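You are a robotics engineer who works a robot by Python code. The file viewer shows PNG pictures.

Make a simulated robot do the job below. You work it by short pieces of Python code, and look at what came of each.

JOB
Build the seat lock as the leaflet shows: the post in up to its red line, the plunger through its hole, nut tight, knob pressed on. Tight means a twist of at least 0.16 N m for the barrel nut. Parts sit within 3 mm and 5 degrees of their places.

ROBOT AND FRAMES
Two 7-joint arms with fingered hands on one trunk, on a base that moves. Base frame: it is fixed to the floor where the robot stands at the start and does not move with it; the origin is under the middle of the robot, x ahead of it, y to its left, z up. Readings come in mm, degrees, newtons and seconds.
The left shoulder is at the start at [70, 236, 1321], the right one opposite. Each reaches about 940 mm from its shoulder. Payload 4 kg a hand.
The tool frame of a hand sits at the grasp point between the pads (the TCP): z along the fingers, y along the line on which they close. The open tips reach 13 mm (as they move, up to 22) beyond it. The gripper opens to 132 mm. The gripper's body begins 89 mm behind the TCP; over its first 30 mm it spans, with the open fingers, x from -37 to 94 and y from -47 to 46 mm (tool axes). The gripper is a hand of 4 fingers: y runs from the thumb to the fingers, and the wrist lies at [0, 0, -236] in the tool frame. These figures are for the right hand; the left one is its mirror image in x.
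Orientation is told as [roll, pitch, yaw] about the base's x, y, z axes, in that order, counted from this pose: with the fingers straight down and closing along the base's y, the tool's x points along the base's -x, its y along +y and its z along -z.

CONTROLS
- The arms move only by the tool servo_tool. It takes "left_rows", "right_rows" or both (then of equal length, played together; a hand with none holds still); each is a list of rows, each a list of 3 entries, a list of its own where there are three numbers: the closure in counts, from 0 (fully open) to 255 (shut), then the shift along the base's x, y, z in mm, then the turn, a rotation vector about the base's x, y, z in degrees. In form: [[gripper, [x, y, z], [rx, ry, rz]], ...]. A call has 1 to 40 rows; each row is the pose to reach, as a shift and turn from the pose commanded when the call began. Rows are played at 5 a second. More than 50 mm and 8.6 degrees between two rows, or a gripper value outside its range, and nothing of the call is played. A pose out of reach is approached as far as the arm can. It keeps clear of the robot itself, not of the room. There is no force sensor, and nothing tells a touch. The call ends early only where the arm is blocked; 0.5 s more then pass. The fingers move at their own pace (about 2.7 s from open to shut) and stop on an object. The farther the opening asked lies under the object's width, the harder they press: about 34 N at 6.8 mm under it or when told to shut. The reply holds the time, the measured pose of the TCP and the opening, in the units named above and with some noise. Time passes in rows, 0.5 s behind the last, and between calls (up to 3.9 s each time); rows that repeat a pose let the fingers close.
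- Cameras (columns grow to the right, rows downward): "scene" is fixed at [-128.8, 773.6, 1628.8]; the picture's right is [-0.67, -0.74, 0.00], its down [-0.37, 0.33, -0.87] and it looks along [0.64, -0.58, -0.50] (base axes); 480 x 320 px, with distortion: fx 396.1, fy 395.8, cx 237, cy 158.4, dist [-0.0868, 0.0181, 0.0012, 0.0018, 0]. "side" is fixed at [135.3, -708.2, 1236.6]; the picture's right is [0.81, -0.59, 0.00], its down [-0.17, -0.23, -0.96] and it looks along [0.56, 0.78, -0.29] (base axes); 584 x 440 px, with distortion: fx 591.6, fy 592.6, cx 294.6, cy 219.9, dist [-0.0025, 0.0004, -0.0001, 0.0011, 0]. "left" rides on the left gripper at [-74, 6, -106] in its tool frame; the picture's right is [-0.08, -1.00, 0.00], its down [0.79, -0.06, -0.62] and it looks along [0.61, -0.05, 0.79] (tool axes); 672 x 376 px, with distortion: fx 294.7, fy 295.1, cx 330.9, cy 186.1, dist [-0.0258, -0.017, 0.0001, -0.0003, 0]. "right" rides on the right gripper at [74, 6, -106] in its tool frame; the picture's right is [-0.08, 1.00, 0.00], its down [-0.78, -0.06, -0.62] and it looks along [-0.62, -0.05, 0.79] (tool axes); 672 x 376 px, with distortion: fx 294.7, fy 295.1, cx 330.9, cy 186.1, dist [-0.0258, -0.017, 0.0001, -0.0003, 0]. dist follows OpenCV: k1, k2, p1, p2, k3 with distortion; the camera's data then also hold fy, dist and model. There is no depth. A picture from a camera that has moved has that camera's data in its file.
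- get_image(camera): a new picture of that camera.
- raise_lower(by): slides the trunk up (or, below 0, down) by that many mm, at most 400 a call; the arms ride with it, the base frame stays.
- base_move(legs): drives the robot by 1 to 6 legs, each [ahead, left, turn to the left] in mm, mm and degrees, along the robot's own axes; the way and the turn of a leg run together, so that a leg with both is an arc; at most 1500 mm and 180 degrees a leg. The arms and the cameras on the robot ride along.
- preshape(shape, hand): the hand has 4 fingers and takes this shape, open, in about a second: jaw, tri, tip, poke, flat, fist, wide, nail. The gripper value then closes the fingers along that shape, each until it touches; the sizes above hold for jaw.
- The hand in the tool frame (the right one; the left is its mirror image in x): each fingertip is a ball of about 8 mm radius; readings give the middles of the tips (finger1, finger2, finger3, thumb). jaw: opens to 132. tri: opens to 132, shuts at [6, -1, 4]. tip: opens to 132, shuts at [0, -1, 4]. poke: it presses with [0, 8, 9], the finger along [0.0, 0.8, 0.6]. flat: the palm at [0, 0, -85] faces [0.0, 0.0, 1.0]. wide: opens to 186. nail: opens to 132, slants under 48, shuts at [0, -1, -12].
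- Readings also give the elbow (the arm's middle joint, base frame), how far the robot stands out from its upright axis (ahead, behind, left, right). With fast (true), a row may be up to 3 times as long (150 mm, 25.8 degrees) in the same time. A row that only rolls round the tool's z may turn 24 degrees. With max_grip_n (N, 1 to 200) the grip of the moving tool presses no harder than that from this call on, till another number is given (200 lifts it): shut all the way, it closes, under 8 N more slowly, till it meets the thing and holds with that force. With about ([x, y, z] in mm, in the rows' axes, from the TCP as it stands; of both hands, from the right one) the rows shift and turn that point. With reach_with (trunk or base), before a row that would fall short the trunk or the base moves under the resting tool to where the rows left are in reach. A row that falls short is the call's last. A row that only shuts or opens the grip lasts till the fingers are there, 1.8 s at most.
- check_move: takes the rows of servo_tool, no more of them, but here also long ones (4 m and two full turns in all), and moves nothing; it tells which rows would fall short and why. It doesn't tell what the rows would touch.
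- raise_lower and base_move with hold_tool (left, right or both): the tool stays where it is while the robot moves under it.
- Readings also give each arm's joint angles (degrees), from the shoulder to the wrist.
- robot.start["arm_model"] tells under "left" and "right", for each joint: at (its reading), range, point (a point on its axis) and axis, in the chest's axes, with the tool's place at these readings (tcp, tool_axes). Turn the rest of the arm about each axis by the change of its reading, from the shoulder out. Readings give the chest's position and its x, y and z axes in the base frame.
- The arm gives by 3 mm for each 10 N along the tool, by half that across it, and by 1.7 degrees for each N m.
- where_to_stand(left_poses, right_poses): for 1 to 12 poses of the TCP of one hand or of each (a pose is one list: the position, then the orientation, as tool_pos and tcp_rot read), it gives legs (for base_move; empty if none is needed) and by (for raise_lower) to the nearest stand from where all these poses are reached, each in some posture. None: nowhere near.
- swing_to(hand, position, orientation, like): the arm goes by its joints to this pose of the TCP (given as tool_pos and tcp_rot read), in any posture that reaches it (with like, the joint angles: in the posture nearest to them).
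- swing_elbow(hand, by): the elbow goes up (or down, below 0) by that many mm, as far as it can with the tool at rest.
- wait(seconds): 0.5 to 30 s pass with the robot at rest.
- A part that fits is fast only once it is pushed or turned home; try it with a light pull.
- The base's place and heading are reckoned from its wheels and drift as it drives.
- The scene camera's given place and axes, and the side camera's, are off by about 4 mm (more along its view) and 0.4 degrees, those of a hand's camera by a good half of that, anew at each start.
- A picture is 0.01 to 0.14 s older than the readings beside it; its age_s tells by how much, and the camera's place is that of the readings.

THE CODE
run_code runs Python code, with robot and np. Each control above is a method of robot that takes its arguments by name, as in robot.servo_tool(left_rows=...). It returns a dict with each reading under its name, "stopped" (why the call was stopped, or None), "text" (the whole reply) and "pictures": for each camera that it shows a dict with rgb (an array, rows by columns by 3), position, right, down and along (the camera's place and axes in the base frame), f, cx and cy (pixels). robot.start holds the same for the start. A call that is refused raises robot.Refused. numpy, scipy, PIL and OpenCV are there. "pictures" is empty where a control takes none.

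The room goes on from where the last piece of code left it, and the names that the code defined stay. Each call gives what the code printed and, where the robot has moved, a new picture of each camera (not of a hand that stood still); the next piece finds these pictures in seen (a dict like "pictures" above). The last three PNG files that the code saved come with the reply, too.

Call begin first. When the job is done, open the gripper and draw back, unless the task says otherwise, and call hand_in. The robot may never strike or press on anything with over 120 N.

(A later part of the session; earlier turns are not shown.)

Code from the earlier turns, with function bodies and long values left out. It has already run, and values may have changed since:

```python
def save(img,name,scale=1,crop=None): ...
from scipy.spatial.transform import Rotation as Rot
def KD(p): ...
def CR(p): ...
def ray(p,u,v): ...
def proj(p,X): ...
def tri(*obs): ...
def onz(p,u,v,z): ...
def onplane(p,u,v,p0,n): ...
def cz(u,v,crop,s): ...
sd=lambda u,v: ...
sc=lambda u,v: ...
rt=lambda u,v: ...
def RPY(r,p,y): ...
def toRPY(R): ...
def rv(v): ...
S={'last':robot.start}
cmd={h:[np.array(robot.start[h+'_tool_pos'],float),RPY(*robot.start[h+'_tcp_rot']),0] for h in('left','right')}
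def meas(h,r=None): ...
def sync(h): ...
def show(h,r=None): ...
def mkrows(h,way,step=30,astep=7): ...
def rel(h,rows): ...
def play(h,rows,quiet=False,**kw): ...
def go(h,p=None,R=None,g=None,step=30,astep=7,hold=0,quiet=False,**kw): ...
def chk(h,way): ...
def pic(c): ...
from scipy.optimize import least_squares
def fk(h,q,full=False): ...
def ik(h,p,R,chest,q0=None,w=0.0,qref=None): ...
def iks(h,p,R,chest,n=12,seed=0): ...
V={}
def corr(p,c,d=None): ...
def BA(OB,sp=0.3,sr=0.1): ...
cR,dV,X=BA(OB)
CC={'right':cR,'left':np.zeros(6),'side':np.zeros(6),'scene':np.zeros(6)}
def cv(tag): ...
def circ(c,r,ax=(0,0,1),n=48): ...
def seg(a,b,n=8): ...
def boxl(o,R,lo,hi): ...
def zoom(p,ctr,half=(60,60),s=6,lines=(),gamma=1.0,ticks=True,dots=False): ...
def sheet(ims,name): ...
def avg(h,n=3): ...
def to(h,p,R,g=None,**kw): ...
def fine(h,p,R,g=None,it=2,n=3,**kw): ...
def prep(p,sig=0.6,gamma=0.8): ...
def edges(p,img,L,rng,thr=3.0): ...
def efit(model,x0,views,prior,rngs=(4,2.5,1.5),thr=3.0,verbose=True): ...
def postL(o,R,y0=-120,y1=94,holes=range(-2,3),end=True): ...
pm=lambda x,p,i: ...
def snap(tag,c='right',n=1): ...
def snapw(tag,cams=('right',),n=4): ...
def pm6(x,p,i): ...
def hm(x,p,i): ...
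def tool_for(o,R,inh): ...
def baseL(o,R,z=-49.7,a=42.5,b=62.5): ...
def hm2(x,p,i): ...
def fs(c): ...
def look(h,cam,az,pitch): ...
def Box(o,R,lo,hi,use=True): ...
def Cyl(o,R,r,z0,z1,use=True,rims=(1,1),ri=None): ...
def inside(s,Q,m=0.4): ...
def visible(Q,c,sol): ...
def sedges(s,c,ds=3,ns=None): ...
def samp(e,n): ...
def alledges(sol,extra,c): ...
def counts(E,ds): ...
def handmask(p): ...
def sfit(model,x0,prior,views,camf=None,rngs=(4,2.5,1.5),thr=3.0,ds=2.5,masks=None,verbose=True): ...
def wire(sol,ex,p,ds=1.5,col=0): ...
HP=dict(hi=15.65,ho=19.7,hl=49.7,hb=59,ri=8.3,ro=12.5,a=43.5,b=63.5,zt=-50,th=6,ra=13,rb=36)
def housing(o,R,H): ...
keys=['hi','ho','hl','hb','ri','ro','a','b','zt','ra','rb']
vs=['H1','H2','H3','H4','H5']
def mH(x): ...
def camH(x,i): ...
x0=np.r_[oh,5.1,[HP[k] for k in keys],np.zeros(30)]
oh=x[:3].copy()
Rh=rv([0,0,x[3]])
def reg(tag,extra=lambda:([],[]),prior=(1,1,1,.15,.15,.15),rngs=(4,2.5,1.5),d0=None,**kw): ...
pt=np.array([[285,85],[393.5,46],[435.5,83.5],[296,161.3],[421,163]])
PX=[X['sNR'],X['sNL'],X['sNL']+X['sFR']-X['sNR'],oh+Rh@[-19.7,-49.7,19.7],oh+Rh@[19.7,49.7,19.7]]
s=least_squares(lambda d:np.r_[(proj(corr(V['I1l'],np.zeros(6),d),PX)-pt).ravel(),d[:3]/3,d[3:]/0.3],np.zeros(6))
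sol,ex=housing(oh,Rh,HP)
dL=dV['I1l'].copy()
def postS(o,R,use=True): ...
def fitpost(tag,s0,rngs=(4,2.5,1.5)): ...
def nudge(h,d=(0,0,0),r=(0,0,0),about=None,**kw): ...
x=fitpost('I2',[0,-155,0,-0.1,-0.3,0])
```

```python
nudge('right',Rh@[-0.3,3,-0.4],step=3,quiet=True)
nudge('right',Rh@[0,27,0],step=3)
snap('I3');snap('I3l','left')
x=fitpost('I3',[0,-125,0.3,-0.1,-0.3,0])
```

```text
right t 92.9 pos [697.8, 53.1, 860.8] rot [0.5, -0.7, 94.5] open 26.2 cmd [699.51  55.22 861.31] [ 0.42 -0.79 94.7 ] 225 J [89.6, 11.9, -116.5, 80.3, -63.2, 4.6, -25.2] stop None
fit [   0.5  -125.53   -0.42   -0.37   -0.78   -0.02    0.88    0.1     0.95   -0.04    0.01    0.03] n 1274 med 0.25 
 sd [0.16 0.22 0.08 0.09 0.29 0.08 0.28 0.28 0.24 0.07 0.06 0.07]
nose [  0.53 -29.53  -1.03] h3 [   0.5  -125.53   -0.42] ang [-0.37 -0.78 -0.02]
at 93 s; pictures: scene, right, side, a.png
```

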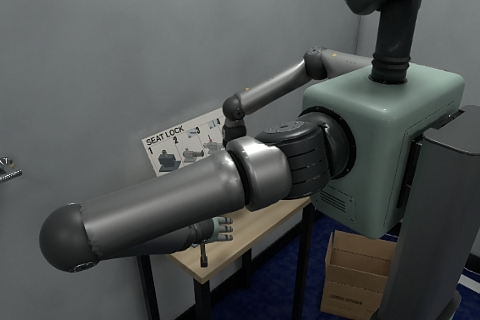

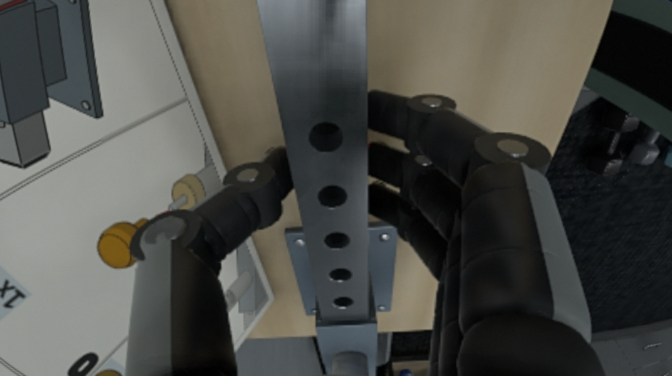

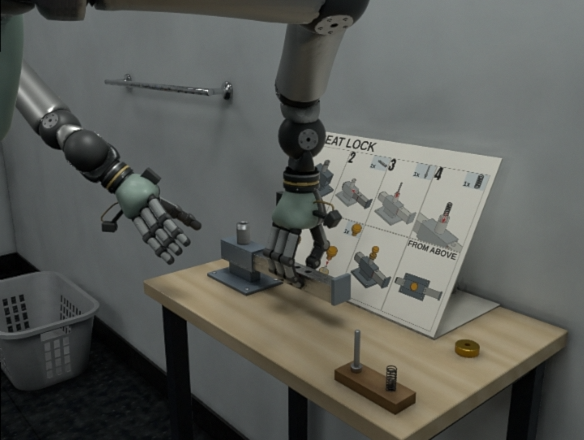

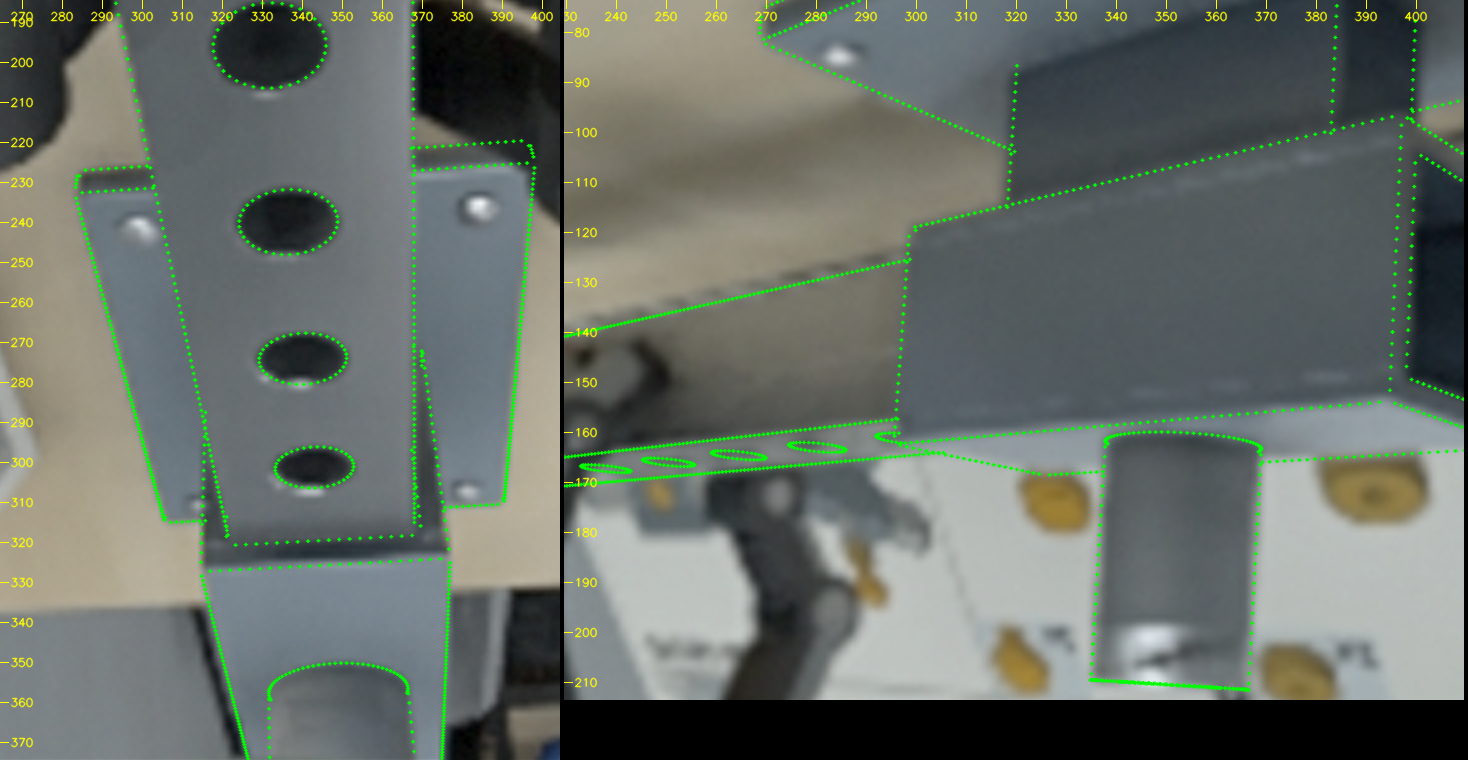

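```python
nudge('right',Rh@[0.4,32,0.3],step=4)
snap('I4')
nudge('right',Rh@[0.2,33,0.2],step=4)
snap('I5');snap('I5l','left');snap('I5s','side')
sheet([zoom('I4',(335,230),(100,140),3,[],0.7),zoom('I5',(335,230),(100,140),3,[],0.7)],'b.png')
sheet([zoom('I5s',oh+Rh@[0,-70,0],(80,60),6,[],0.7)],'a.png')
```

```text
right t 95.0 pos [695.1, 86.0, 861.0] rot [0.5, -0.7, 94.5] open 26.2 cmd [697.12  87.13 861.61] [ 0.42 -0.79 94.7 ] 225 J [88.8, 7.6, -115.6, 77.4, -64.1, 4.9, -23.6] stop None
right t 97.4 pos [693.1, 117.3, 861.9] rot [0.6, -0.6, 94.5] open 26.2 cmd [694.43 120.02 861.81] [ 0.42 -0.79 94.7 ] 225 J [88.2, 3.0, -114.7, 73.7, -65.1, 5.6, -22.4] stop None
at 97 s; pictures: scene, right, side, b.png, a.png
```

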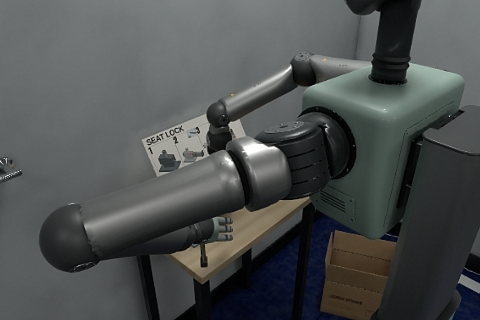

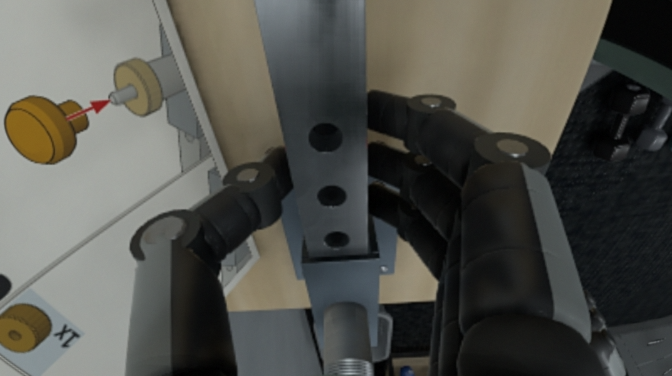

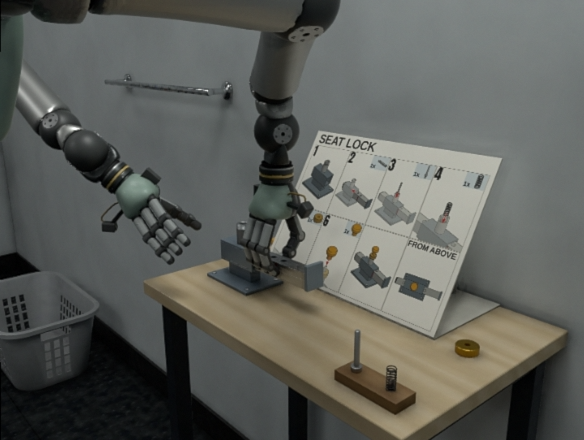

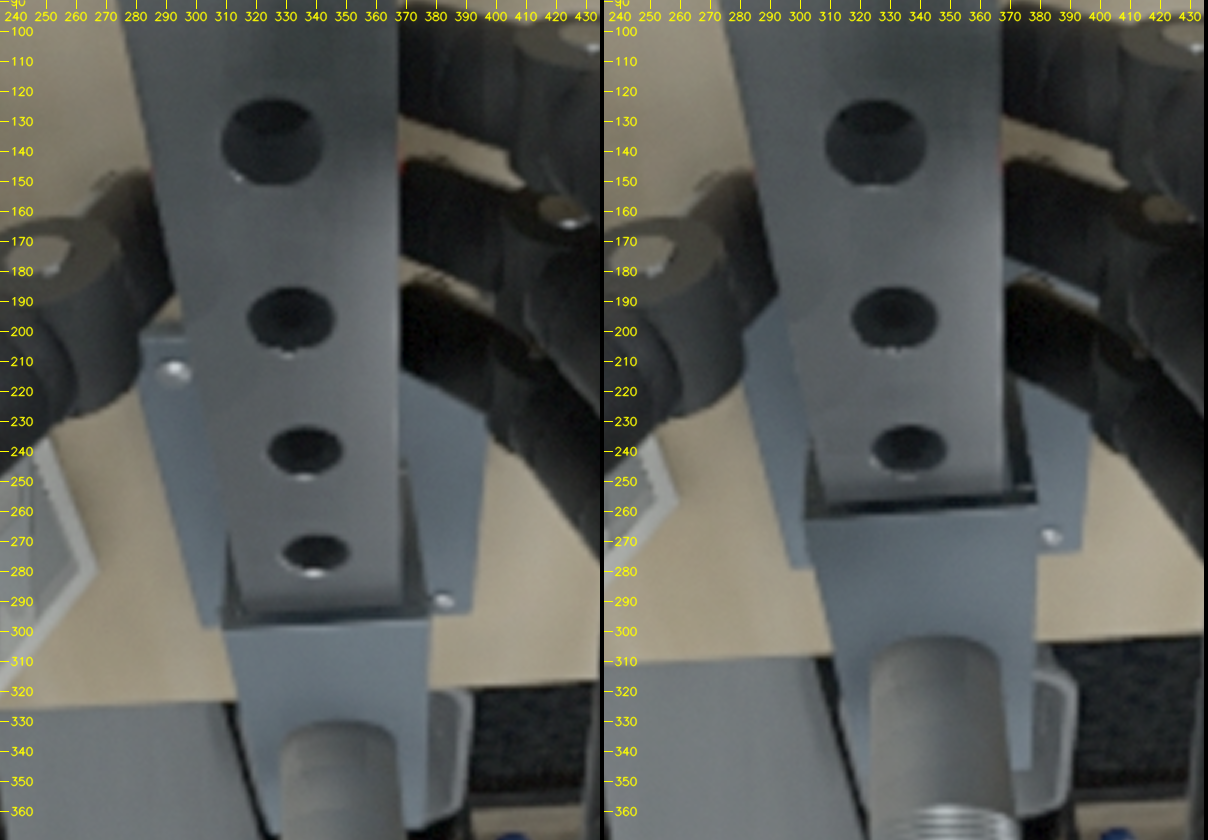

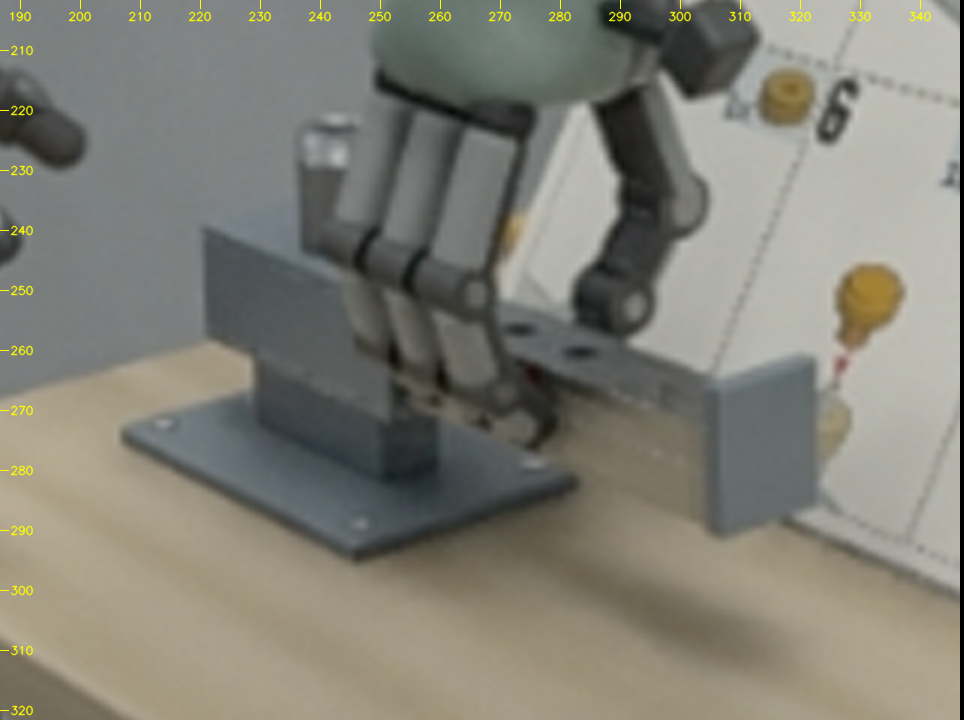

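```python
go('right',g=165,hold=2)
nudge('right',Rh@[0,-50,0],step=8)
r=go('right',g=222,hold=3); print(r['right_fingertips'])
nudge('right',Rh@[0,55,0],step=4)
snap('I6');snap('I6l','left');snap('I6s','side')
def fitpost2(tag,s0,rngs=(4,2.5,1.5)):
    def pose(x): return oh+Rh@x[:3],Rh@rv(x[3:6])
    def m(x):
        a,b=housing(oh,Rh,HP);c,d=postS(*pose(x)); return a+c,b+d
    def cam(x,i): return corr(V[tag],CC['right'],x[6:12]) if i==0 else corr(V[tag+'l'],CC['left'],dL)
    x=sfit(m,np.r_[s0,np.zeros(6)],[.5,3,.5,.3,.3,.3,1.5,1.5,1.5,.15,.15,.15],[tag,tag+'l'],cam,rngs=rngs,masks={tag+'l':lambda a:a[:,0]>295})
    dV[tag]=x[6:12];dV[tag+'l']=dL; so,ex=m(x)
    sheet([zoom(tag,(335,280),(70,95),4,wire(so,ex,tag),0.7,dots=True),zoom(tag+'l',oh+Rh@[0,30,0],(100,70),5,wire(so,ex,tag+'l'),0.7,dots=True)],'a.png')
    return x
x=fitpost2('I6',[0,-6,-0.3,0,0,0])
```

```text
right t 99.2 pos [693.6, 117.5, 861.9] rot [0.5, -0.8, 94.5] open 47.0 cmd [694.43 120.02 861.81] [ 0.42 -0.79 94.7 ] 165 J [88.1, 3.0, -114.7, 73.6, -64.9, 5.6, -22.4] stop None
right t 101.1 pos [697.4, 69.2, 861.1] rot [0.5, -0.8, 94.5] open 47.0 cmd [698.8   70.21 861.81] [ 0.42 -0.79 94.7 ] 165 J [88.9, 10.1, -115.3, 78.8, -64.1, 4.3, -24.8] stop None
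right t 102.8 pos [697.6, 68.8, 861.0] rot [0.6, -0.8, 94.6] open 25.6 cmd [698.8   70.21 861.81] [ 0.42 -0.79 94.7 ] 222 J [88.9, 10.1, -115.3, 78.7, -64.2, 4.5, -24.9] stop None
[[23.7, 18.4, 4.4], [-0.1, 19.7, 4.8], [-23.2, 19.2, 5.1], [-0.3, -21.7, 3.1]]
right t 106.0 pos [691.9, 123.7, 861.6] rot [0.8, -0.8, 94.6] open 25.6 cmd [694.   125.   861.81] [ 0.42 -0.79 94.7 ] 222 J [87.6, 2.1, -114.0, 72.3, -65.9, 5.8, -23.0] stop None
fit [-0.33 -7.86 -0.56  0.3  -0.19  0.62  1.26 -1.51  0.95 -0.02  0.01  0.07] n 938 med 0.26 
 sd [0.11 0.13 0.09 0.08 0.23 0.08 0.19 0.22 0.23 0.07 0.06 0.06]
at 106 s; pictures: scene, right, side, a.png
```

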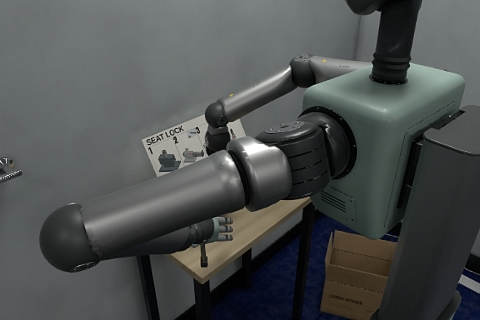

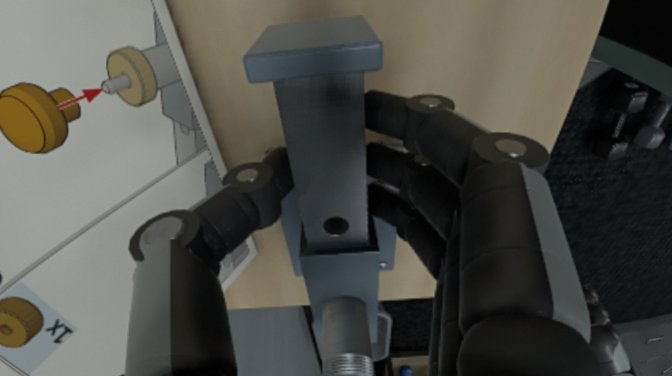

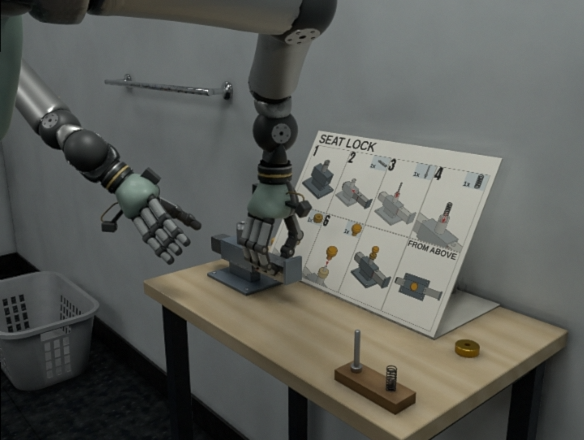

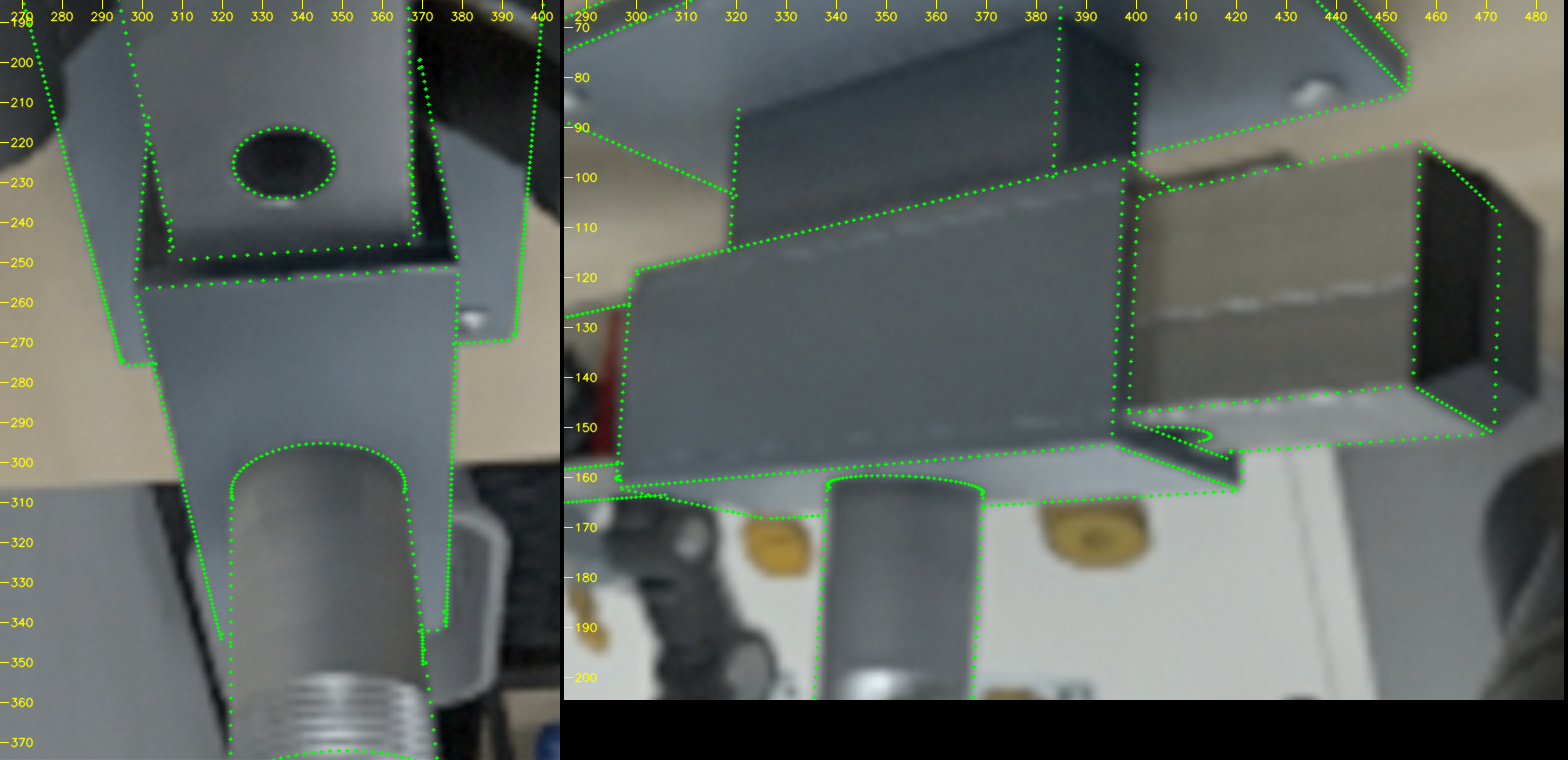

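```python
nudge('right',Rh@[0.3,7.5,0],step=2)
snap('I7');snap('I7l','left');snap('I7s','side')
x=fitpost2('I7',[0,-0.4,-0.3,0,0,0])
```

```text
right t 107.1 pos [691.6, 130.9, 862.3] rot [0.9, -0.6, 94.7] open 26.0 cmd [693.64 132.5  861.81] [ 0.42 -0.79 94.7 ] 222 J [87.5, 0.9, -113.9, 71.3, -66.1, 6.0, -22.8] stop None
fit [ 0.16 -0.29 -0.85 -0.13 -0.08  0.52 -0.13 -0.79  0.26  0.02  0.01  0.04] n 974 med 0.27 
 sd [0.15 0.13 0.09 0.08 0.22 0.1  0.18 0.21 0.21 0.08 0.06 0.06]
at 107 s; pictures: scene, right, side, a.png
```

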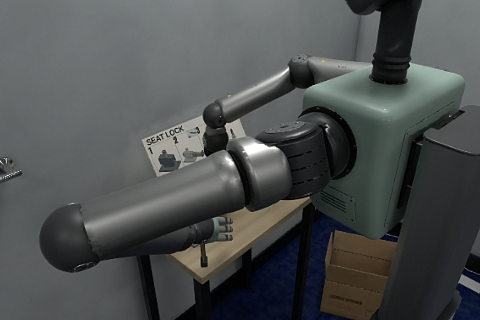

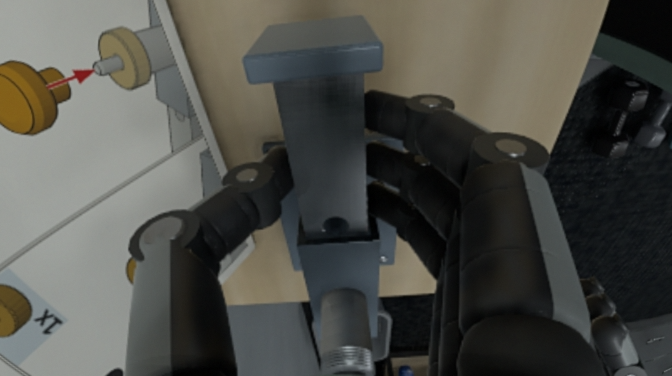

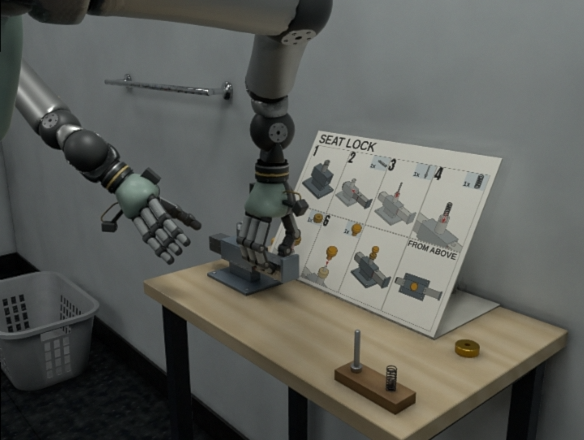

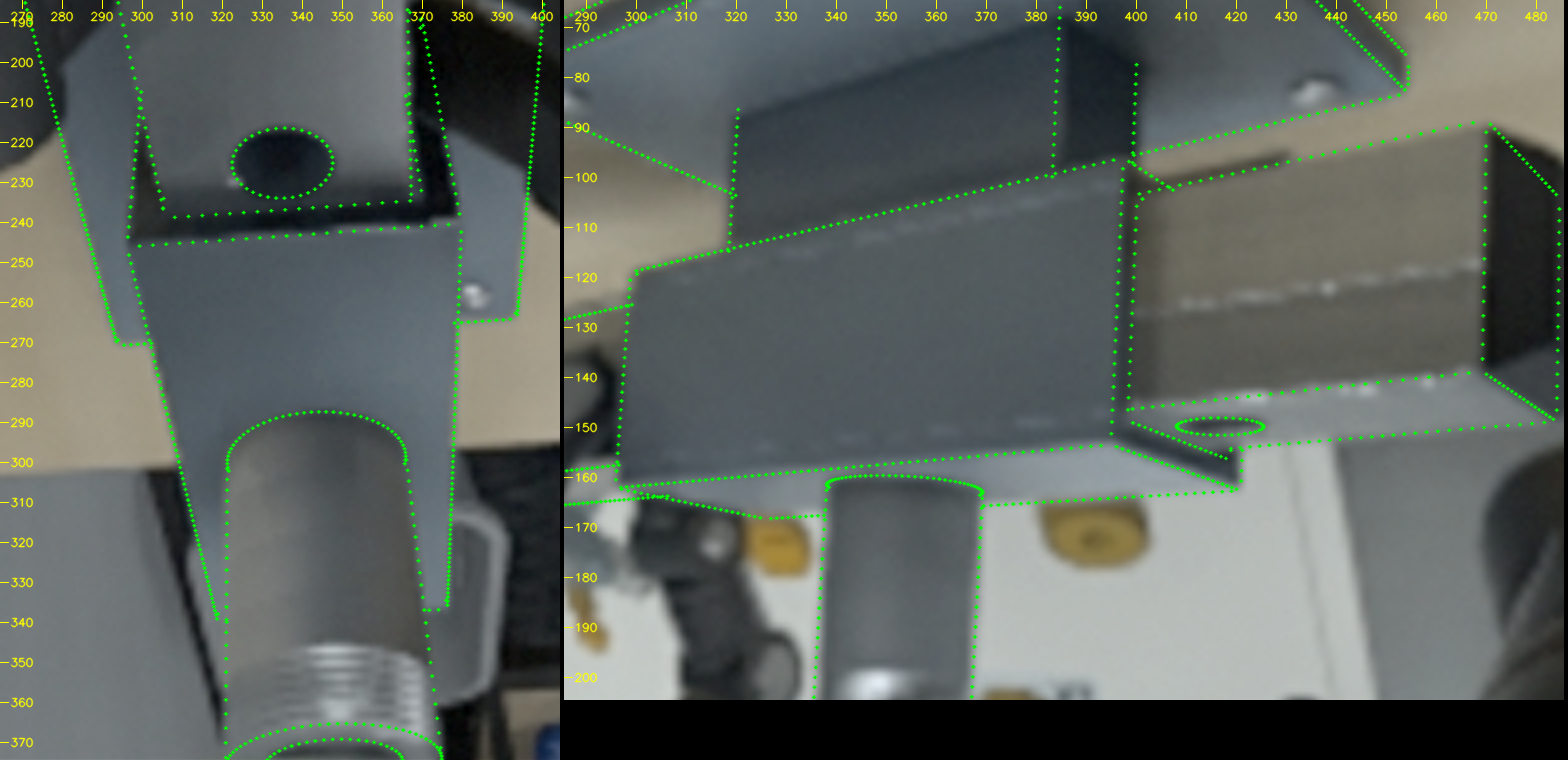

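```python
go('right',g=165,hold=2)
nudge('right',(0,0,110),step=12)
nudge('left',(-45,45,30))
bar=oh+[0,0,HP['hb']]
p,R=look('right',bar+[0,0,140],170,105); print(p,toRPY(R))
chk('right',[((670,150,990),RPY(0,0,140)),(p,R)])
```

```text
right t 108.9 pos [691.7, 130.6, 862.0] rot [0.8, -0.7, 94.6] open 47.1 cmd [693.64 132.5  861.81] [ 0.42 -0.79 94.7 ] 165 J [87.4, 1.1, -113.9, 71.5, -65.9, 5.7, -22.6] stop None
right t 111.3 pos [692.8, 130.9, 971.6] rot [0.8, -0.7, 94.6] open 47.1 cmd [693.64 132.5  971.81] [ 0.42 -0.79 94.7 ] 165 J [99.4, 3.7, -110.4, 80.1, -71.4, 13.3, -17.8] stop None
left t 112.5 pos [546.2, 309.3, 925.4] rot [0.2, 48.0, 140.0] open 131.7 cmd [546.13 311.13 924.06] [  0.  48. 140.] 0 J [71.1, 84.7, -124.1, 138.9, 4.9, -24.9, -30.3] stop None
[641.75 228.12 934.52] [  0.  15. 170.]
every row is in reach
right fingertips at the last pose, as now bent (base frame): [[658.0, 192.0, 936.0], [636.0, 196.0, 930.0], [614.0, 200.0, 924.0], [647.0, 259.0, 931.0]]
at 113 s; pictures: scene, right, left, side
```

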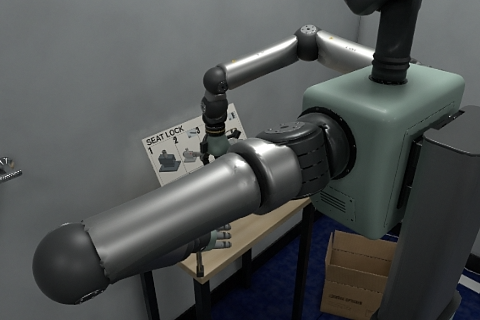

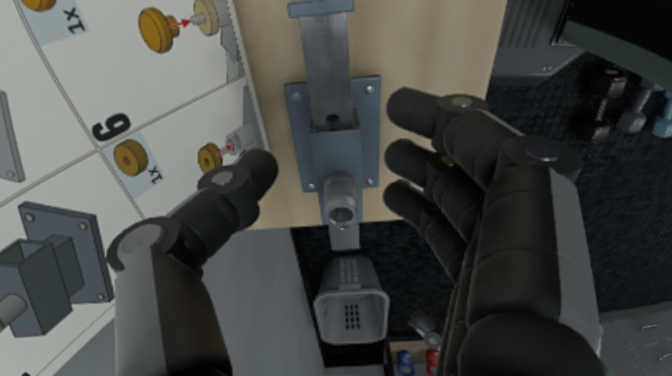

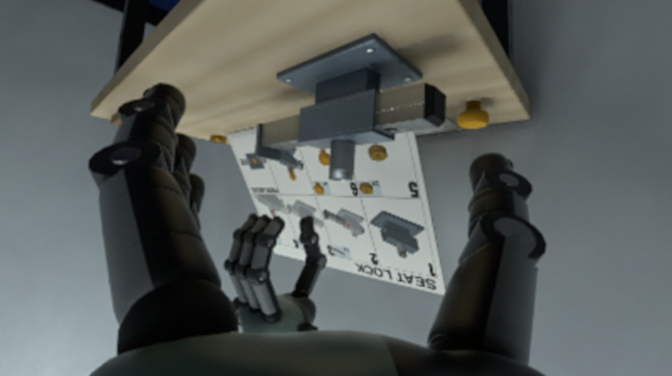

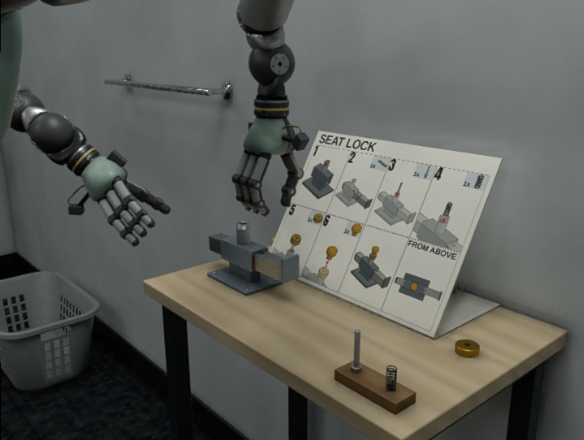

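```python
play('right',mkrows('right',[((670,160,990),RPY(0,0,140)),(p+[1,1.5,30],R),(p+[1,1.5,0],R)],step=20))
snap('B0');snap('B0s','side');snap('B0l','left')
post=lambda:postS(oh+[0,0,-0.6],Rh)
reg('B0',post,prior=(1.5,1.5,1.5,.15,.15,.15)); print(cv('B0')['position']-bar)
so,ex=housing(oh,Rh,HP);s2,e2=post()
sheet([zoom('B0',bar,(40,40),9,[],0.45),zoom('B0',bar,(40,40),9,[circ(oh+[0,0,14.4],5.9),(circ(bar,8.2),1)],0.45,dots=True)],'a.png')
sheet([zoom('B0s',oh+Rh@[0,-30,0],(60,45),8,[],0.7)],'b.png')
```

```text
right t 115.8 pos [640.8, 228.8, 934.3] rot [0.2, 15.0, 170.1] open 47.2 cmd [642.75 229.62 934.52] [  0.  15. 170.] 165 J [103.9, -16.1, -120.4, 86.2, -62.5, 1.5, -67.6] stop None
code26:22: RuntimeWarning: invalid value encountered in arccos
  cl=R.T@(c-o); a0=np.arctan2(cl[1],cl[0]); da=np.arccos(s['r']/np.hypot(cl[0],cl[1]))
Traceback (most recent call last):
  File "code35", line 5, in <module>
    reg('B0',post,prior=(1.5,1.5,1.5,.15,.15,.15)); print(cv('B0')['position']-bar)
    ~~~^^^^^^^^^^^^^^^^^^^^^^^^^^^^^^^^^^^^^^^^^^^
  File "code27", line 11, in reg
    d=sfit(lambda x:(so+so2,ex+ex2),np.zeros(6) if d0 is None else d0,prior,[tag],lambda x,i:corr(p,CC[p['cam']],x),rngs=rngs,**kw); dV[tag]=d; return d
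  File "code26", line 42, in sfit
    p=cam(x,i); E=alledges(sol,ex,p['position']); N=counts(E,ds); ee=[];nn=[];oo=[]
                                                    ~~~~~~^^^^^^
  File "code26", line 33, in counts
    def counts(E,ds): return [max(4,int(np.linalg.norm(e[1]-e[2])/ds)) if e[0]=='s' else max(12,int(2*np.pi*e[3]/ds*1.5)) for e in E]
                                    ~~~^^^^^^^^^^^^^^^^^^^^^^^^^^^^^^
ValueError: cannot convert float NaN to integer
at 116 s; pictures: scene, right, side
```

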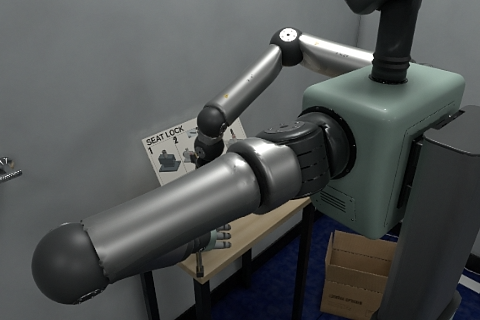

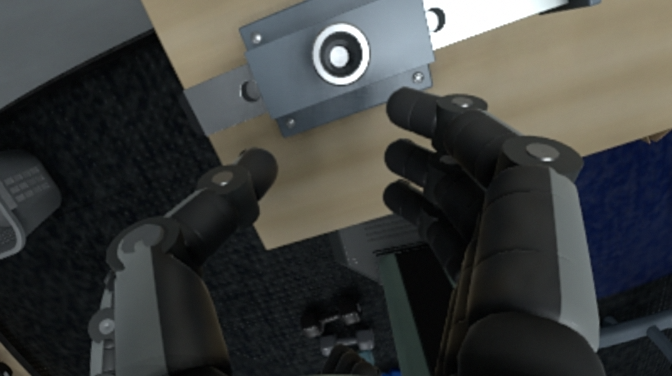

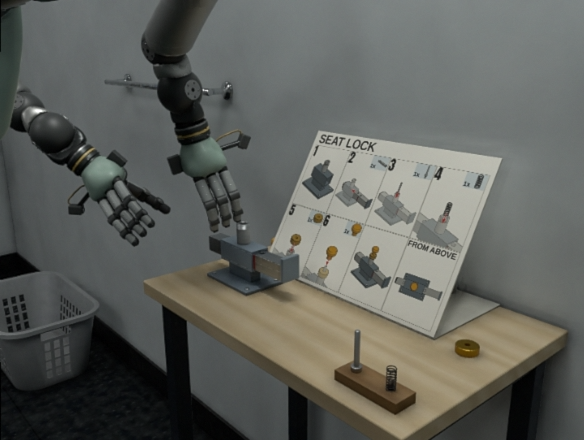

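```python
_sedges=sedges
def sedges(s,c,ds=3,ns=None):
    if s['t']=='c':
        cl=s['R'].T@(c-s['o'])
        if np.hypot(cl[0],cl[1])<s['r']*1.05:
            cl[:2]=cl[:2]/(np.hypot(cl[0],cl[1])+1e-9)*s['r']*1.05; c=s['o']+s['R']@cl
    return _sedges(s,c)
reg('B0',post,prior=(1.5,1.5,1.5,.15,.15,.15)); print(cv('B0')['position']-bar)
so,ex=housing(oh,Rh,HP);s2,e2=post()
sheet([zoom('B0',bar,(40,40),9,[],0.7),zoom('B0',bar,(40,40),9,[circ(oh+[0,0,14.4],5.9),(circ(bar,8.2),1),(circ(bar,12.8),1)],0.7,dots=True)],'a.png')
sheet([zoom('B0s',oh+Rh@[0,-30,0],(60,45),8,[],0.7)],'b.png')
sheet([zoom('B0',bar,(170,80),4,wire(so+s2,ex+e2,'B0'),0.7,dots=True)],'c.png')
```

```text
fit [ 0.17  1.38  1.28 -0.39 -0.05 -0.63] n 336 med 0.33 
 sd [0.13 0.21 0.21 0.06 0.04 0.03]
[ -2.57   4.2  139.75]
at 116 s; pictures: a.png, b.png, c.png
```

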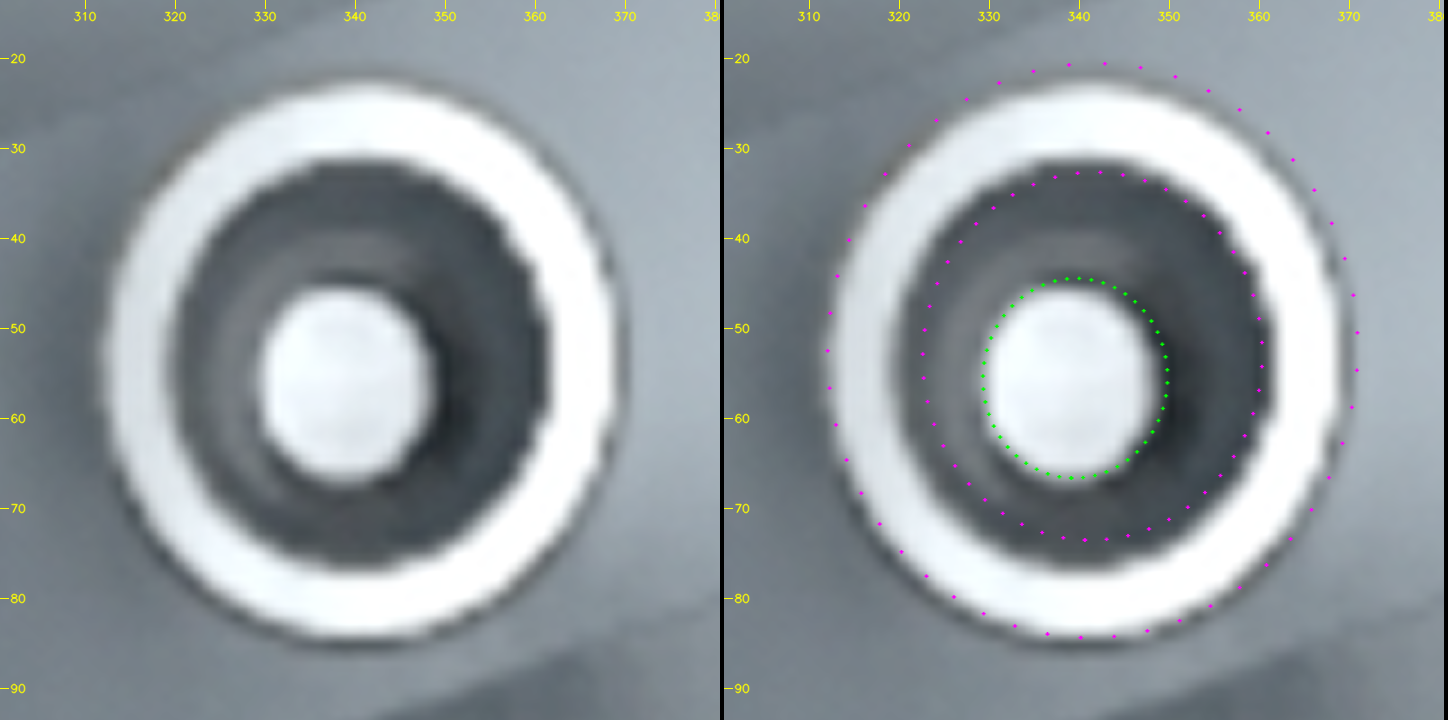

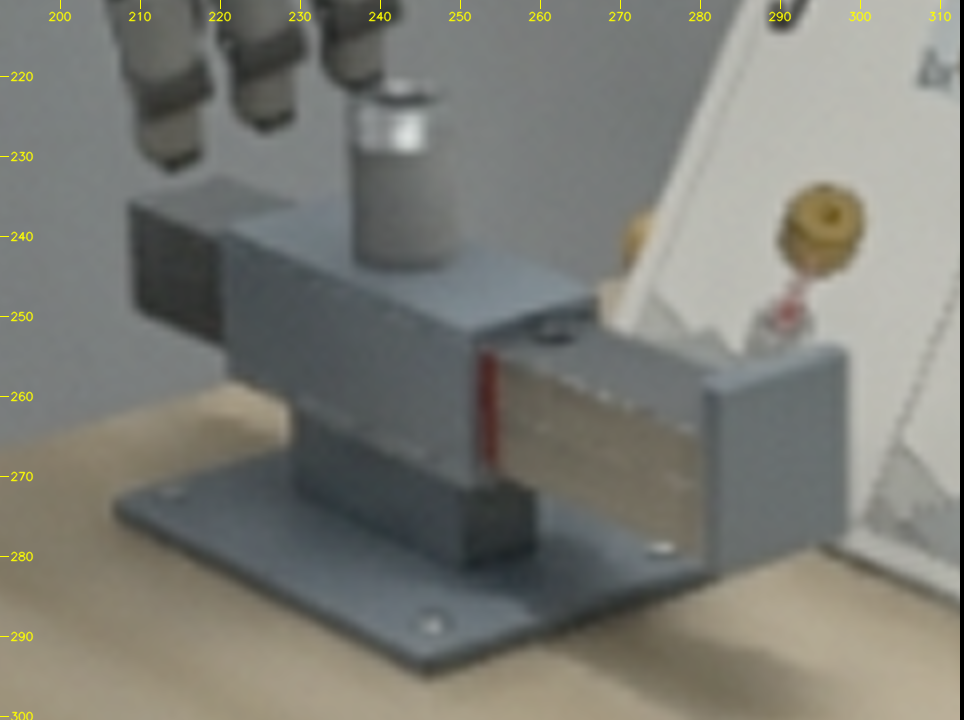

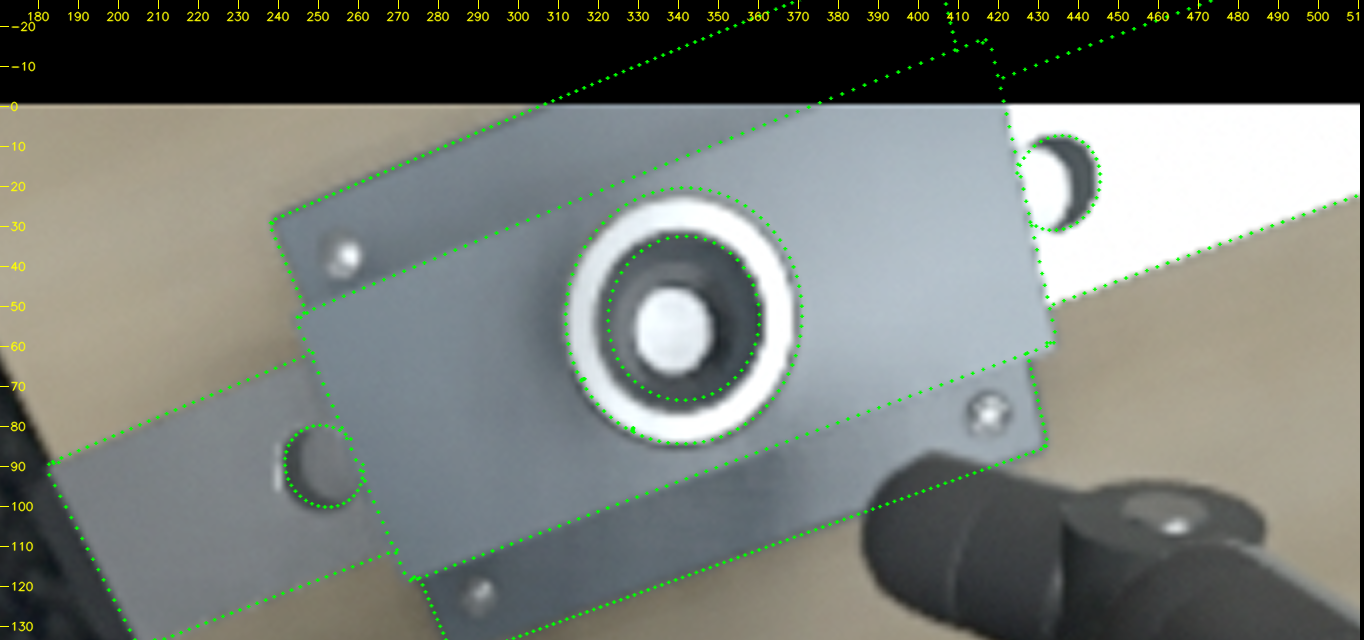

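```python
nudge('right',(0,0,55),step=15,quiet=True)
play('right',mkrows('right',[((660,60,1000),RPY(0,0,110)),((640,-100,970),RPY(0,0,50))],step=25))
ims=[]
for shp in('tri','tip'):
    r=robot.preshape(shape=shp,hand='right');S['last']=r;cmd['right'][2]=0;print(shp,r['right_opening'],r['right_fingertips'])
    for g in(150,200,225,242):
        r=go('right',g=g,quiet=True,hold=2); print(g,r['right_opening'],r['right_fingertips'])
    snap('T'+shp);snap('T'+shp+'s','side')
    ims.append(zoom('T'+shp,(336,188),(170,150),2,[],0.6,ticks=False))
    ims.append(zoom('T'+shp+'s',(640,-100,1010),(60,60),5,[],0.6,ticks=False))
    go('right',g=150,quiet=True)
sheet(ims[:2],'a.png');sheet(ims[2:],'b.png')
```

```text
right t 121.1 pos [639.7, -101.5, 969.9] rot [0.3, -0.1, 50.1] open 47.2 cmd [ 640. -100.  970.] [ 0.  0. 50.] 165 J [103.9, 41.2, -115.0, 110.5, -71.4, 4.5, 17.6] stop None
tri 131.3 [[23.2, 71.7, 5.4], [0.0, 72.6, 6.5], [-23.7, 96.7, -7.6], [-0.3, -72.0, 5.1]]
150 54.7 [[23.0, 35.0, 5.2], [0.3, 34.5, 4.8], [-23.4, 98.4, -8.8], [-0.7, -36.8, 3.0]]
200 26.7 [[23.2, 22.9, 5.7], [0.0, 22.1, 6.0], [-23.2, 102.3, -11.6], [0.4, -24.3, 3.4]]
225 15.6 [[22.9, 14.9, 5.1], [0.3, 15.5, 4.6], [-23.2, 102.3, -11.6], [0.1, -17.4, 3.6]]
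242 7.0 [[22.7, 11.5, 6.0], [0.4, 11.3, 4.7], [-23.2, 102.3, -11.6], [-0.6, -13.8, 2.9]]
tip 131.3 [[23.5, 98.1, -8.9], [0.0, 72.5, 5.3], [-22.9, 103.7, -11.3], [0.1, -72.9, 3.6]]
150 54.0 [[22.3, 102.5, -11.6], [-0.7, 34.8, 4.8], [-22.8, 99.7, -9.8], [-0.1, -37.2, 3.3]]
200 27.6 [[22.7, 99.5, -8.8], [0.0, 22.4, 4.9], [-22.8, 99.7, -9.8], [0.5, -22.6, 3.3]]
225 16.1 [[23.3, 102.0, -12.0], [-0.2, 15.4, 4.8], [-23.4, 101.2, -12.2], [0.3, -16.9, 3.5]]
242 7.0 [[23.3, 102.0, -12.0], [0.3, 10.9, 5.1], [-23.1, 96.9, -8.0], [-0.3, -12.2, 2.2]]
at 140 s; pictures: scene, right, side, a.png, b.png
```

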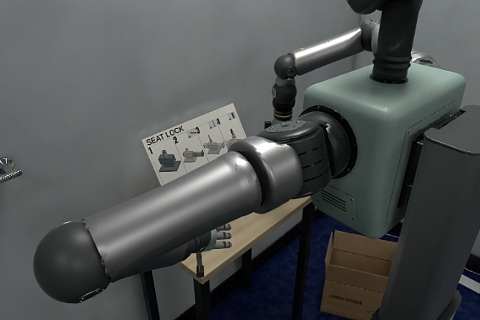

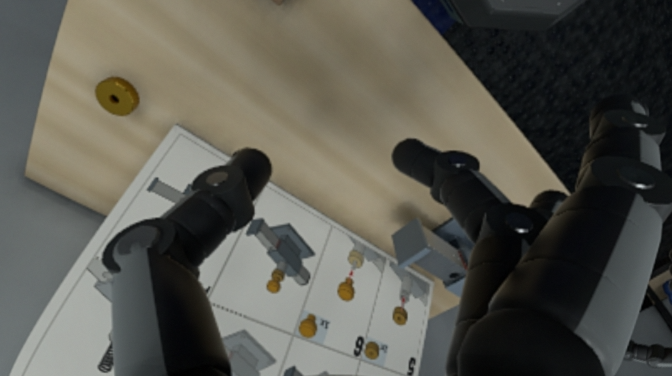

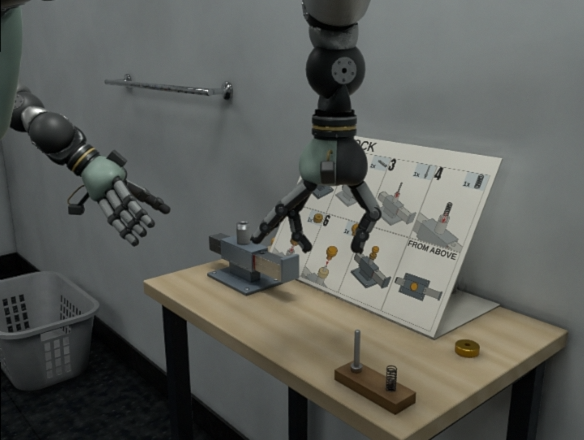

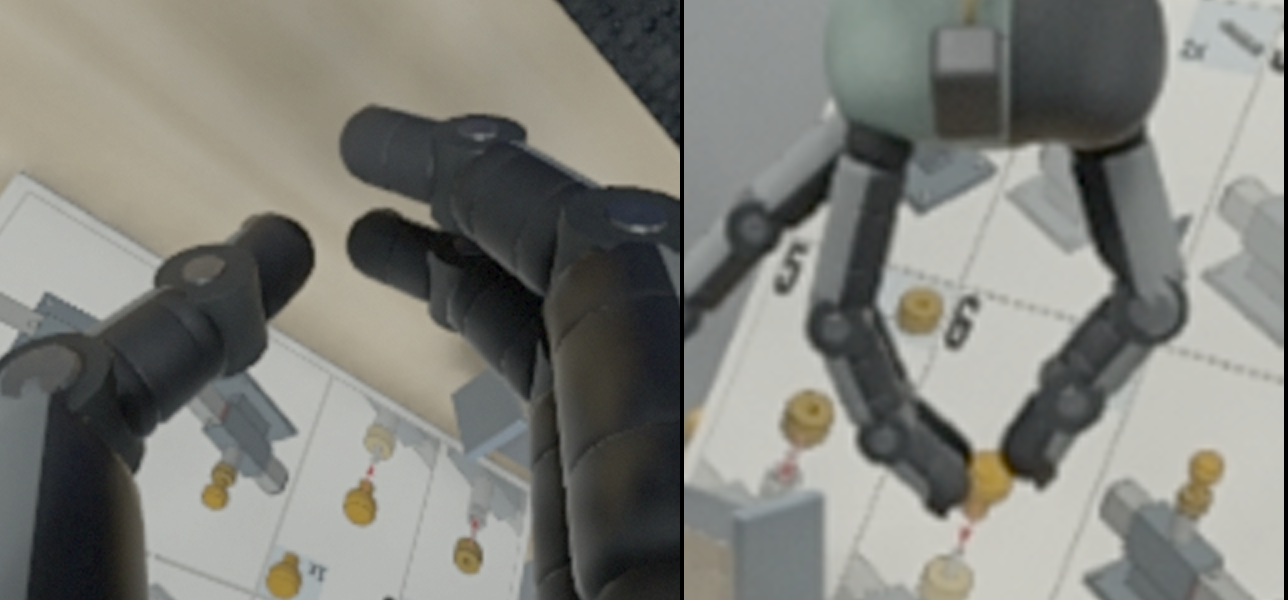

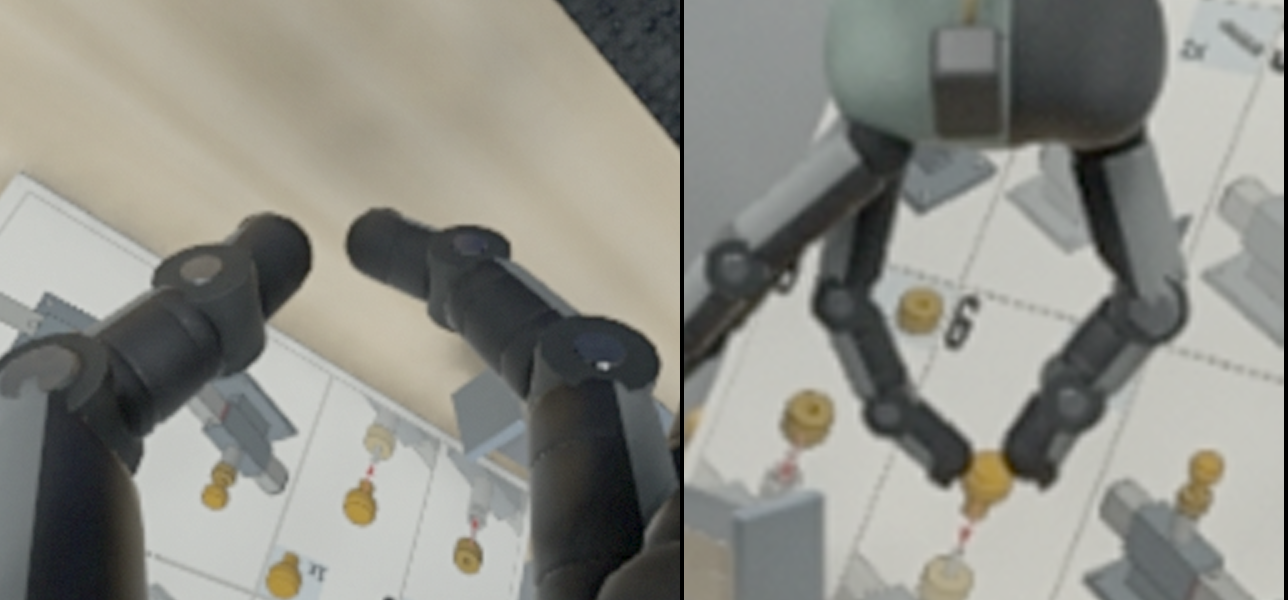

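```python
cs=[];Cs=[]
for t,p in V.items():
    if 'tool' in p and p['cam']=='right':
        tp,tR=p['tool']; cs.append(tR.T@(p['position']-tp)); Cs.append(tR.T@CR(p))
print(np.mean(cs,0),np.std(cs,0)); CT=np.mean(cs,0); CRT=Rot.from_matrix(np.array(Cs)).mean().as_matrix()
def toolview(tag,c=None):
    p=dict(V[tag]); p['position']=CT; p['right'],p['down'],p['along']=CRT.T; return corr(p,CC['right'] if c is None else c)
def toolof(p):
    C=CR(corr(p,np.zeros(6))); R=C@CRT.T; return p['position']-R@CT,R
def ball(p,c,r=8): return circ(c,r,np.array(c)-p['position'],30)
q=toolview('Ttip'); q2=toolview('Ttri')
sheet([zoom(q,(331,160),(60,45),6,[ball(q,[0,11,5]),ball(q,[0,-12.7,3.2])],0.5,dots=True),zoom(q2,(331,140),(60,60),6,[ball(q,[0,11.3,5]),ball(q,[23,11.3,5.2]),ball(q,[0,-13.3,3.2])],0.5,dots=True)],'a.png')
I3=np.eye(3)
def plS(x): # x,y,top,rs,collar top,rc,collar h
    o=np.array([x[0],x[1],0]); return [Cyl(o,I3,x[3],x[4],x[2],rims=(0,1)),Cyl(o,I3,x[5],x[4]-x[6],x[4])],[]
xpl=sfit(plS,[618.1,-182.4,875.7,3.3,823,7.5,4],[2,2,2,1,2,1,1],['P2','P3','P4','P5'],rngs=(2.5,1.5),ds=2)
sheet([zoom(t,(618,-182,845),(30,45),6,wire(*plS(xpl),t),0.7,dots=True) for t in('P2','P3','P4','P5')],'b.png')
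sheet([zoom(t,(622.8,-242.5,832),(30,32),8,[],0.6) for t in('P2','P4','P5')],'c.png')
```

```text
[  72.96    6.02 -105.99] [1.08 1.16 0.97]
fit [ 618.21 -182.55  874.19    3.82  823.88    7.62    0.96] n 477 med 0.21 
 sd [0.04 0.04 0.27 0.04 0.23 0.04 0.3 ]
at 140 s; pictures: a.png, b.png, c.png
```

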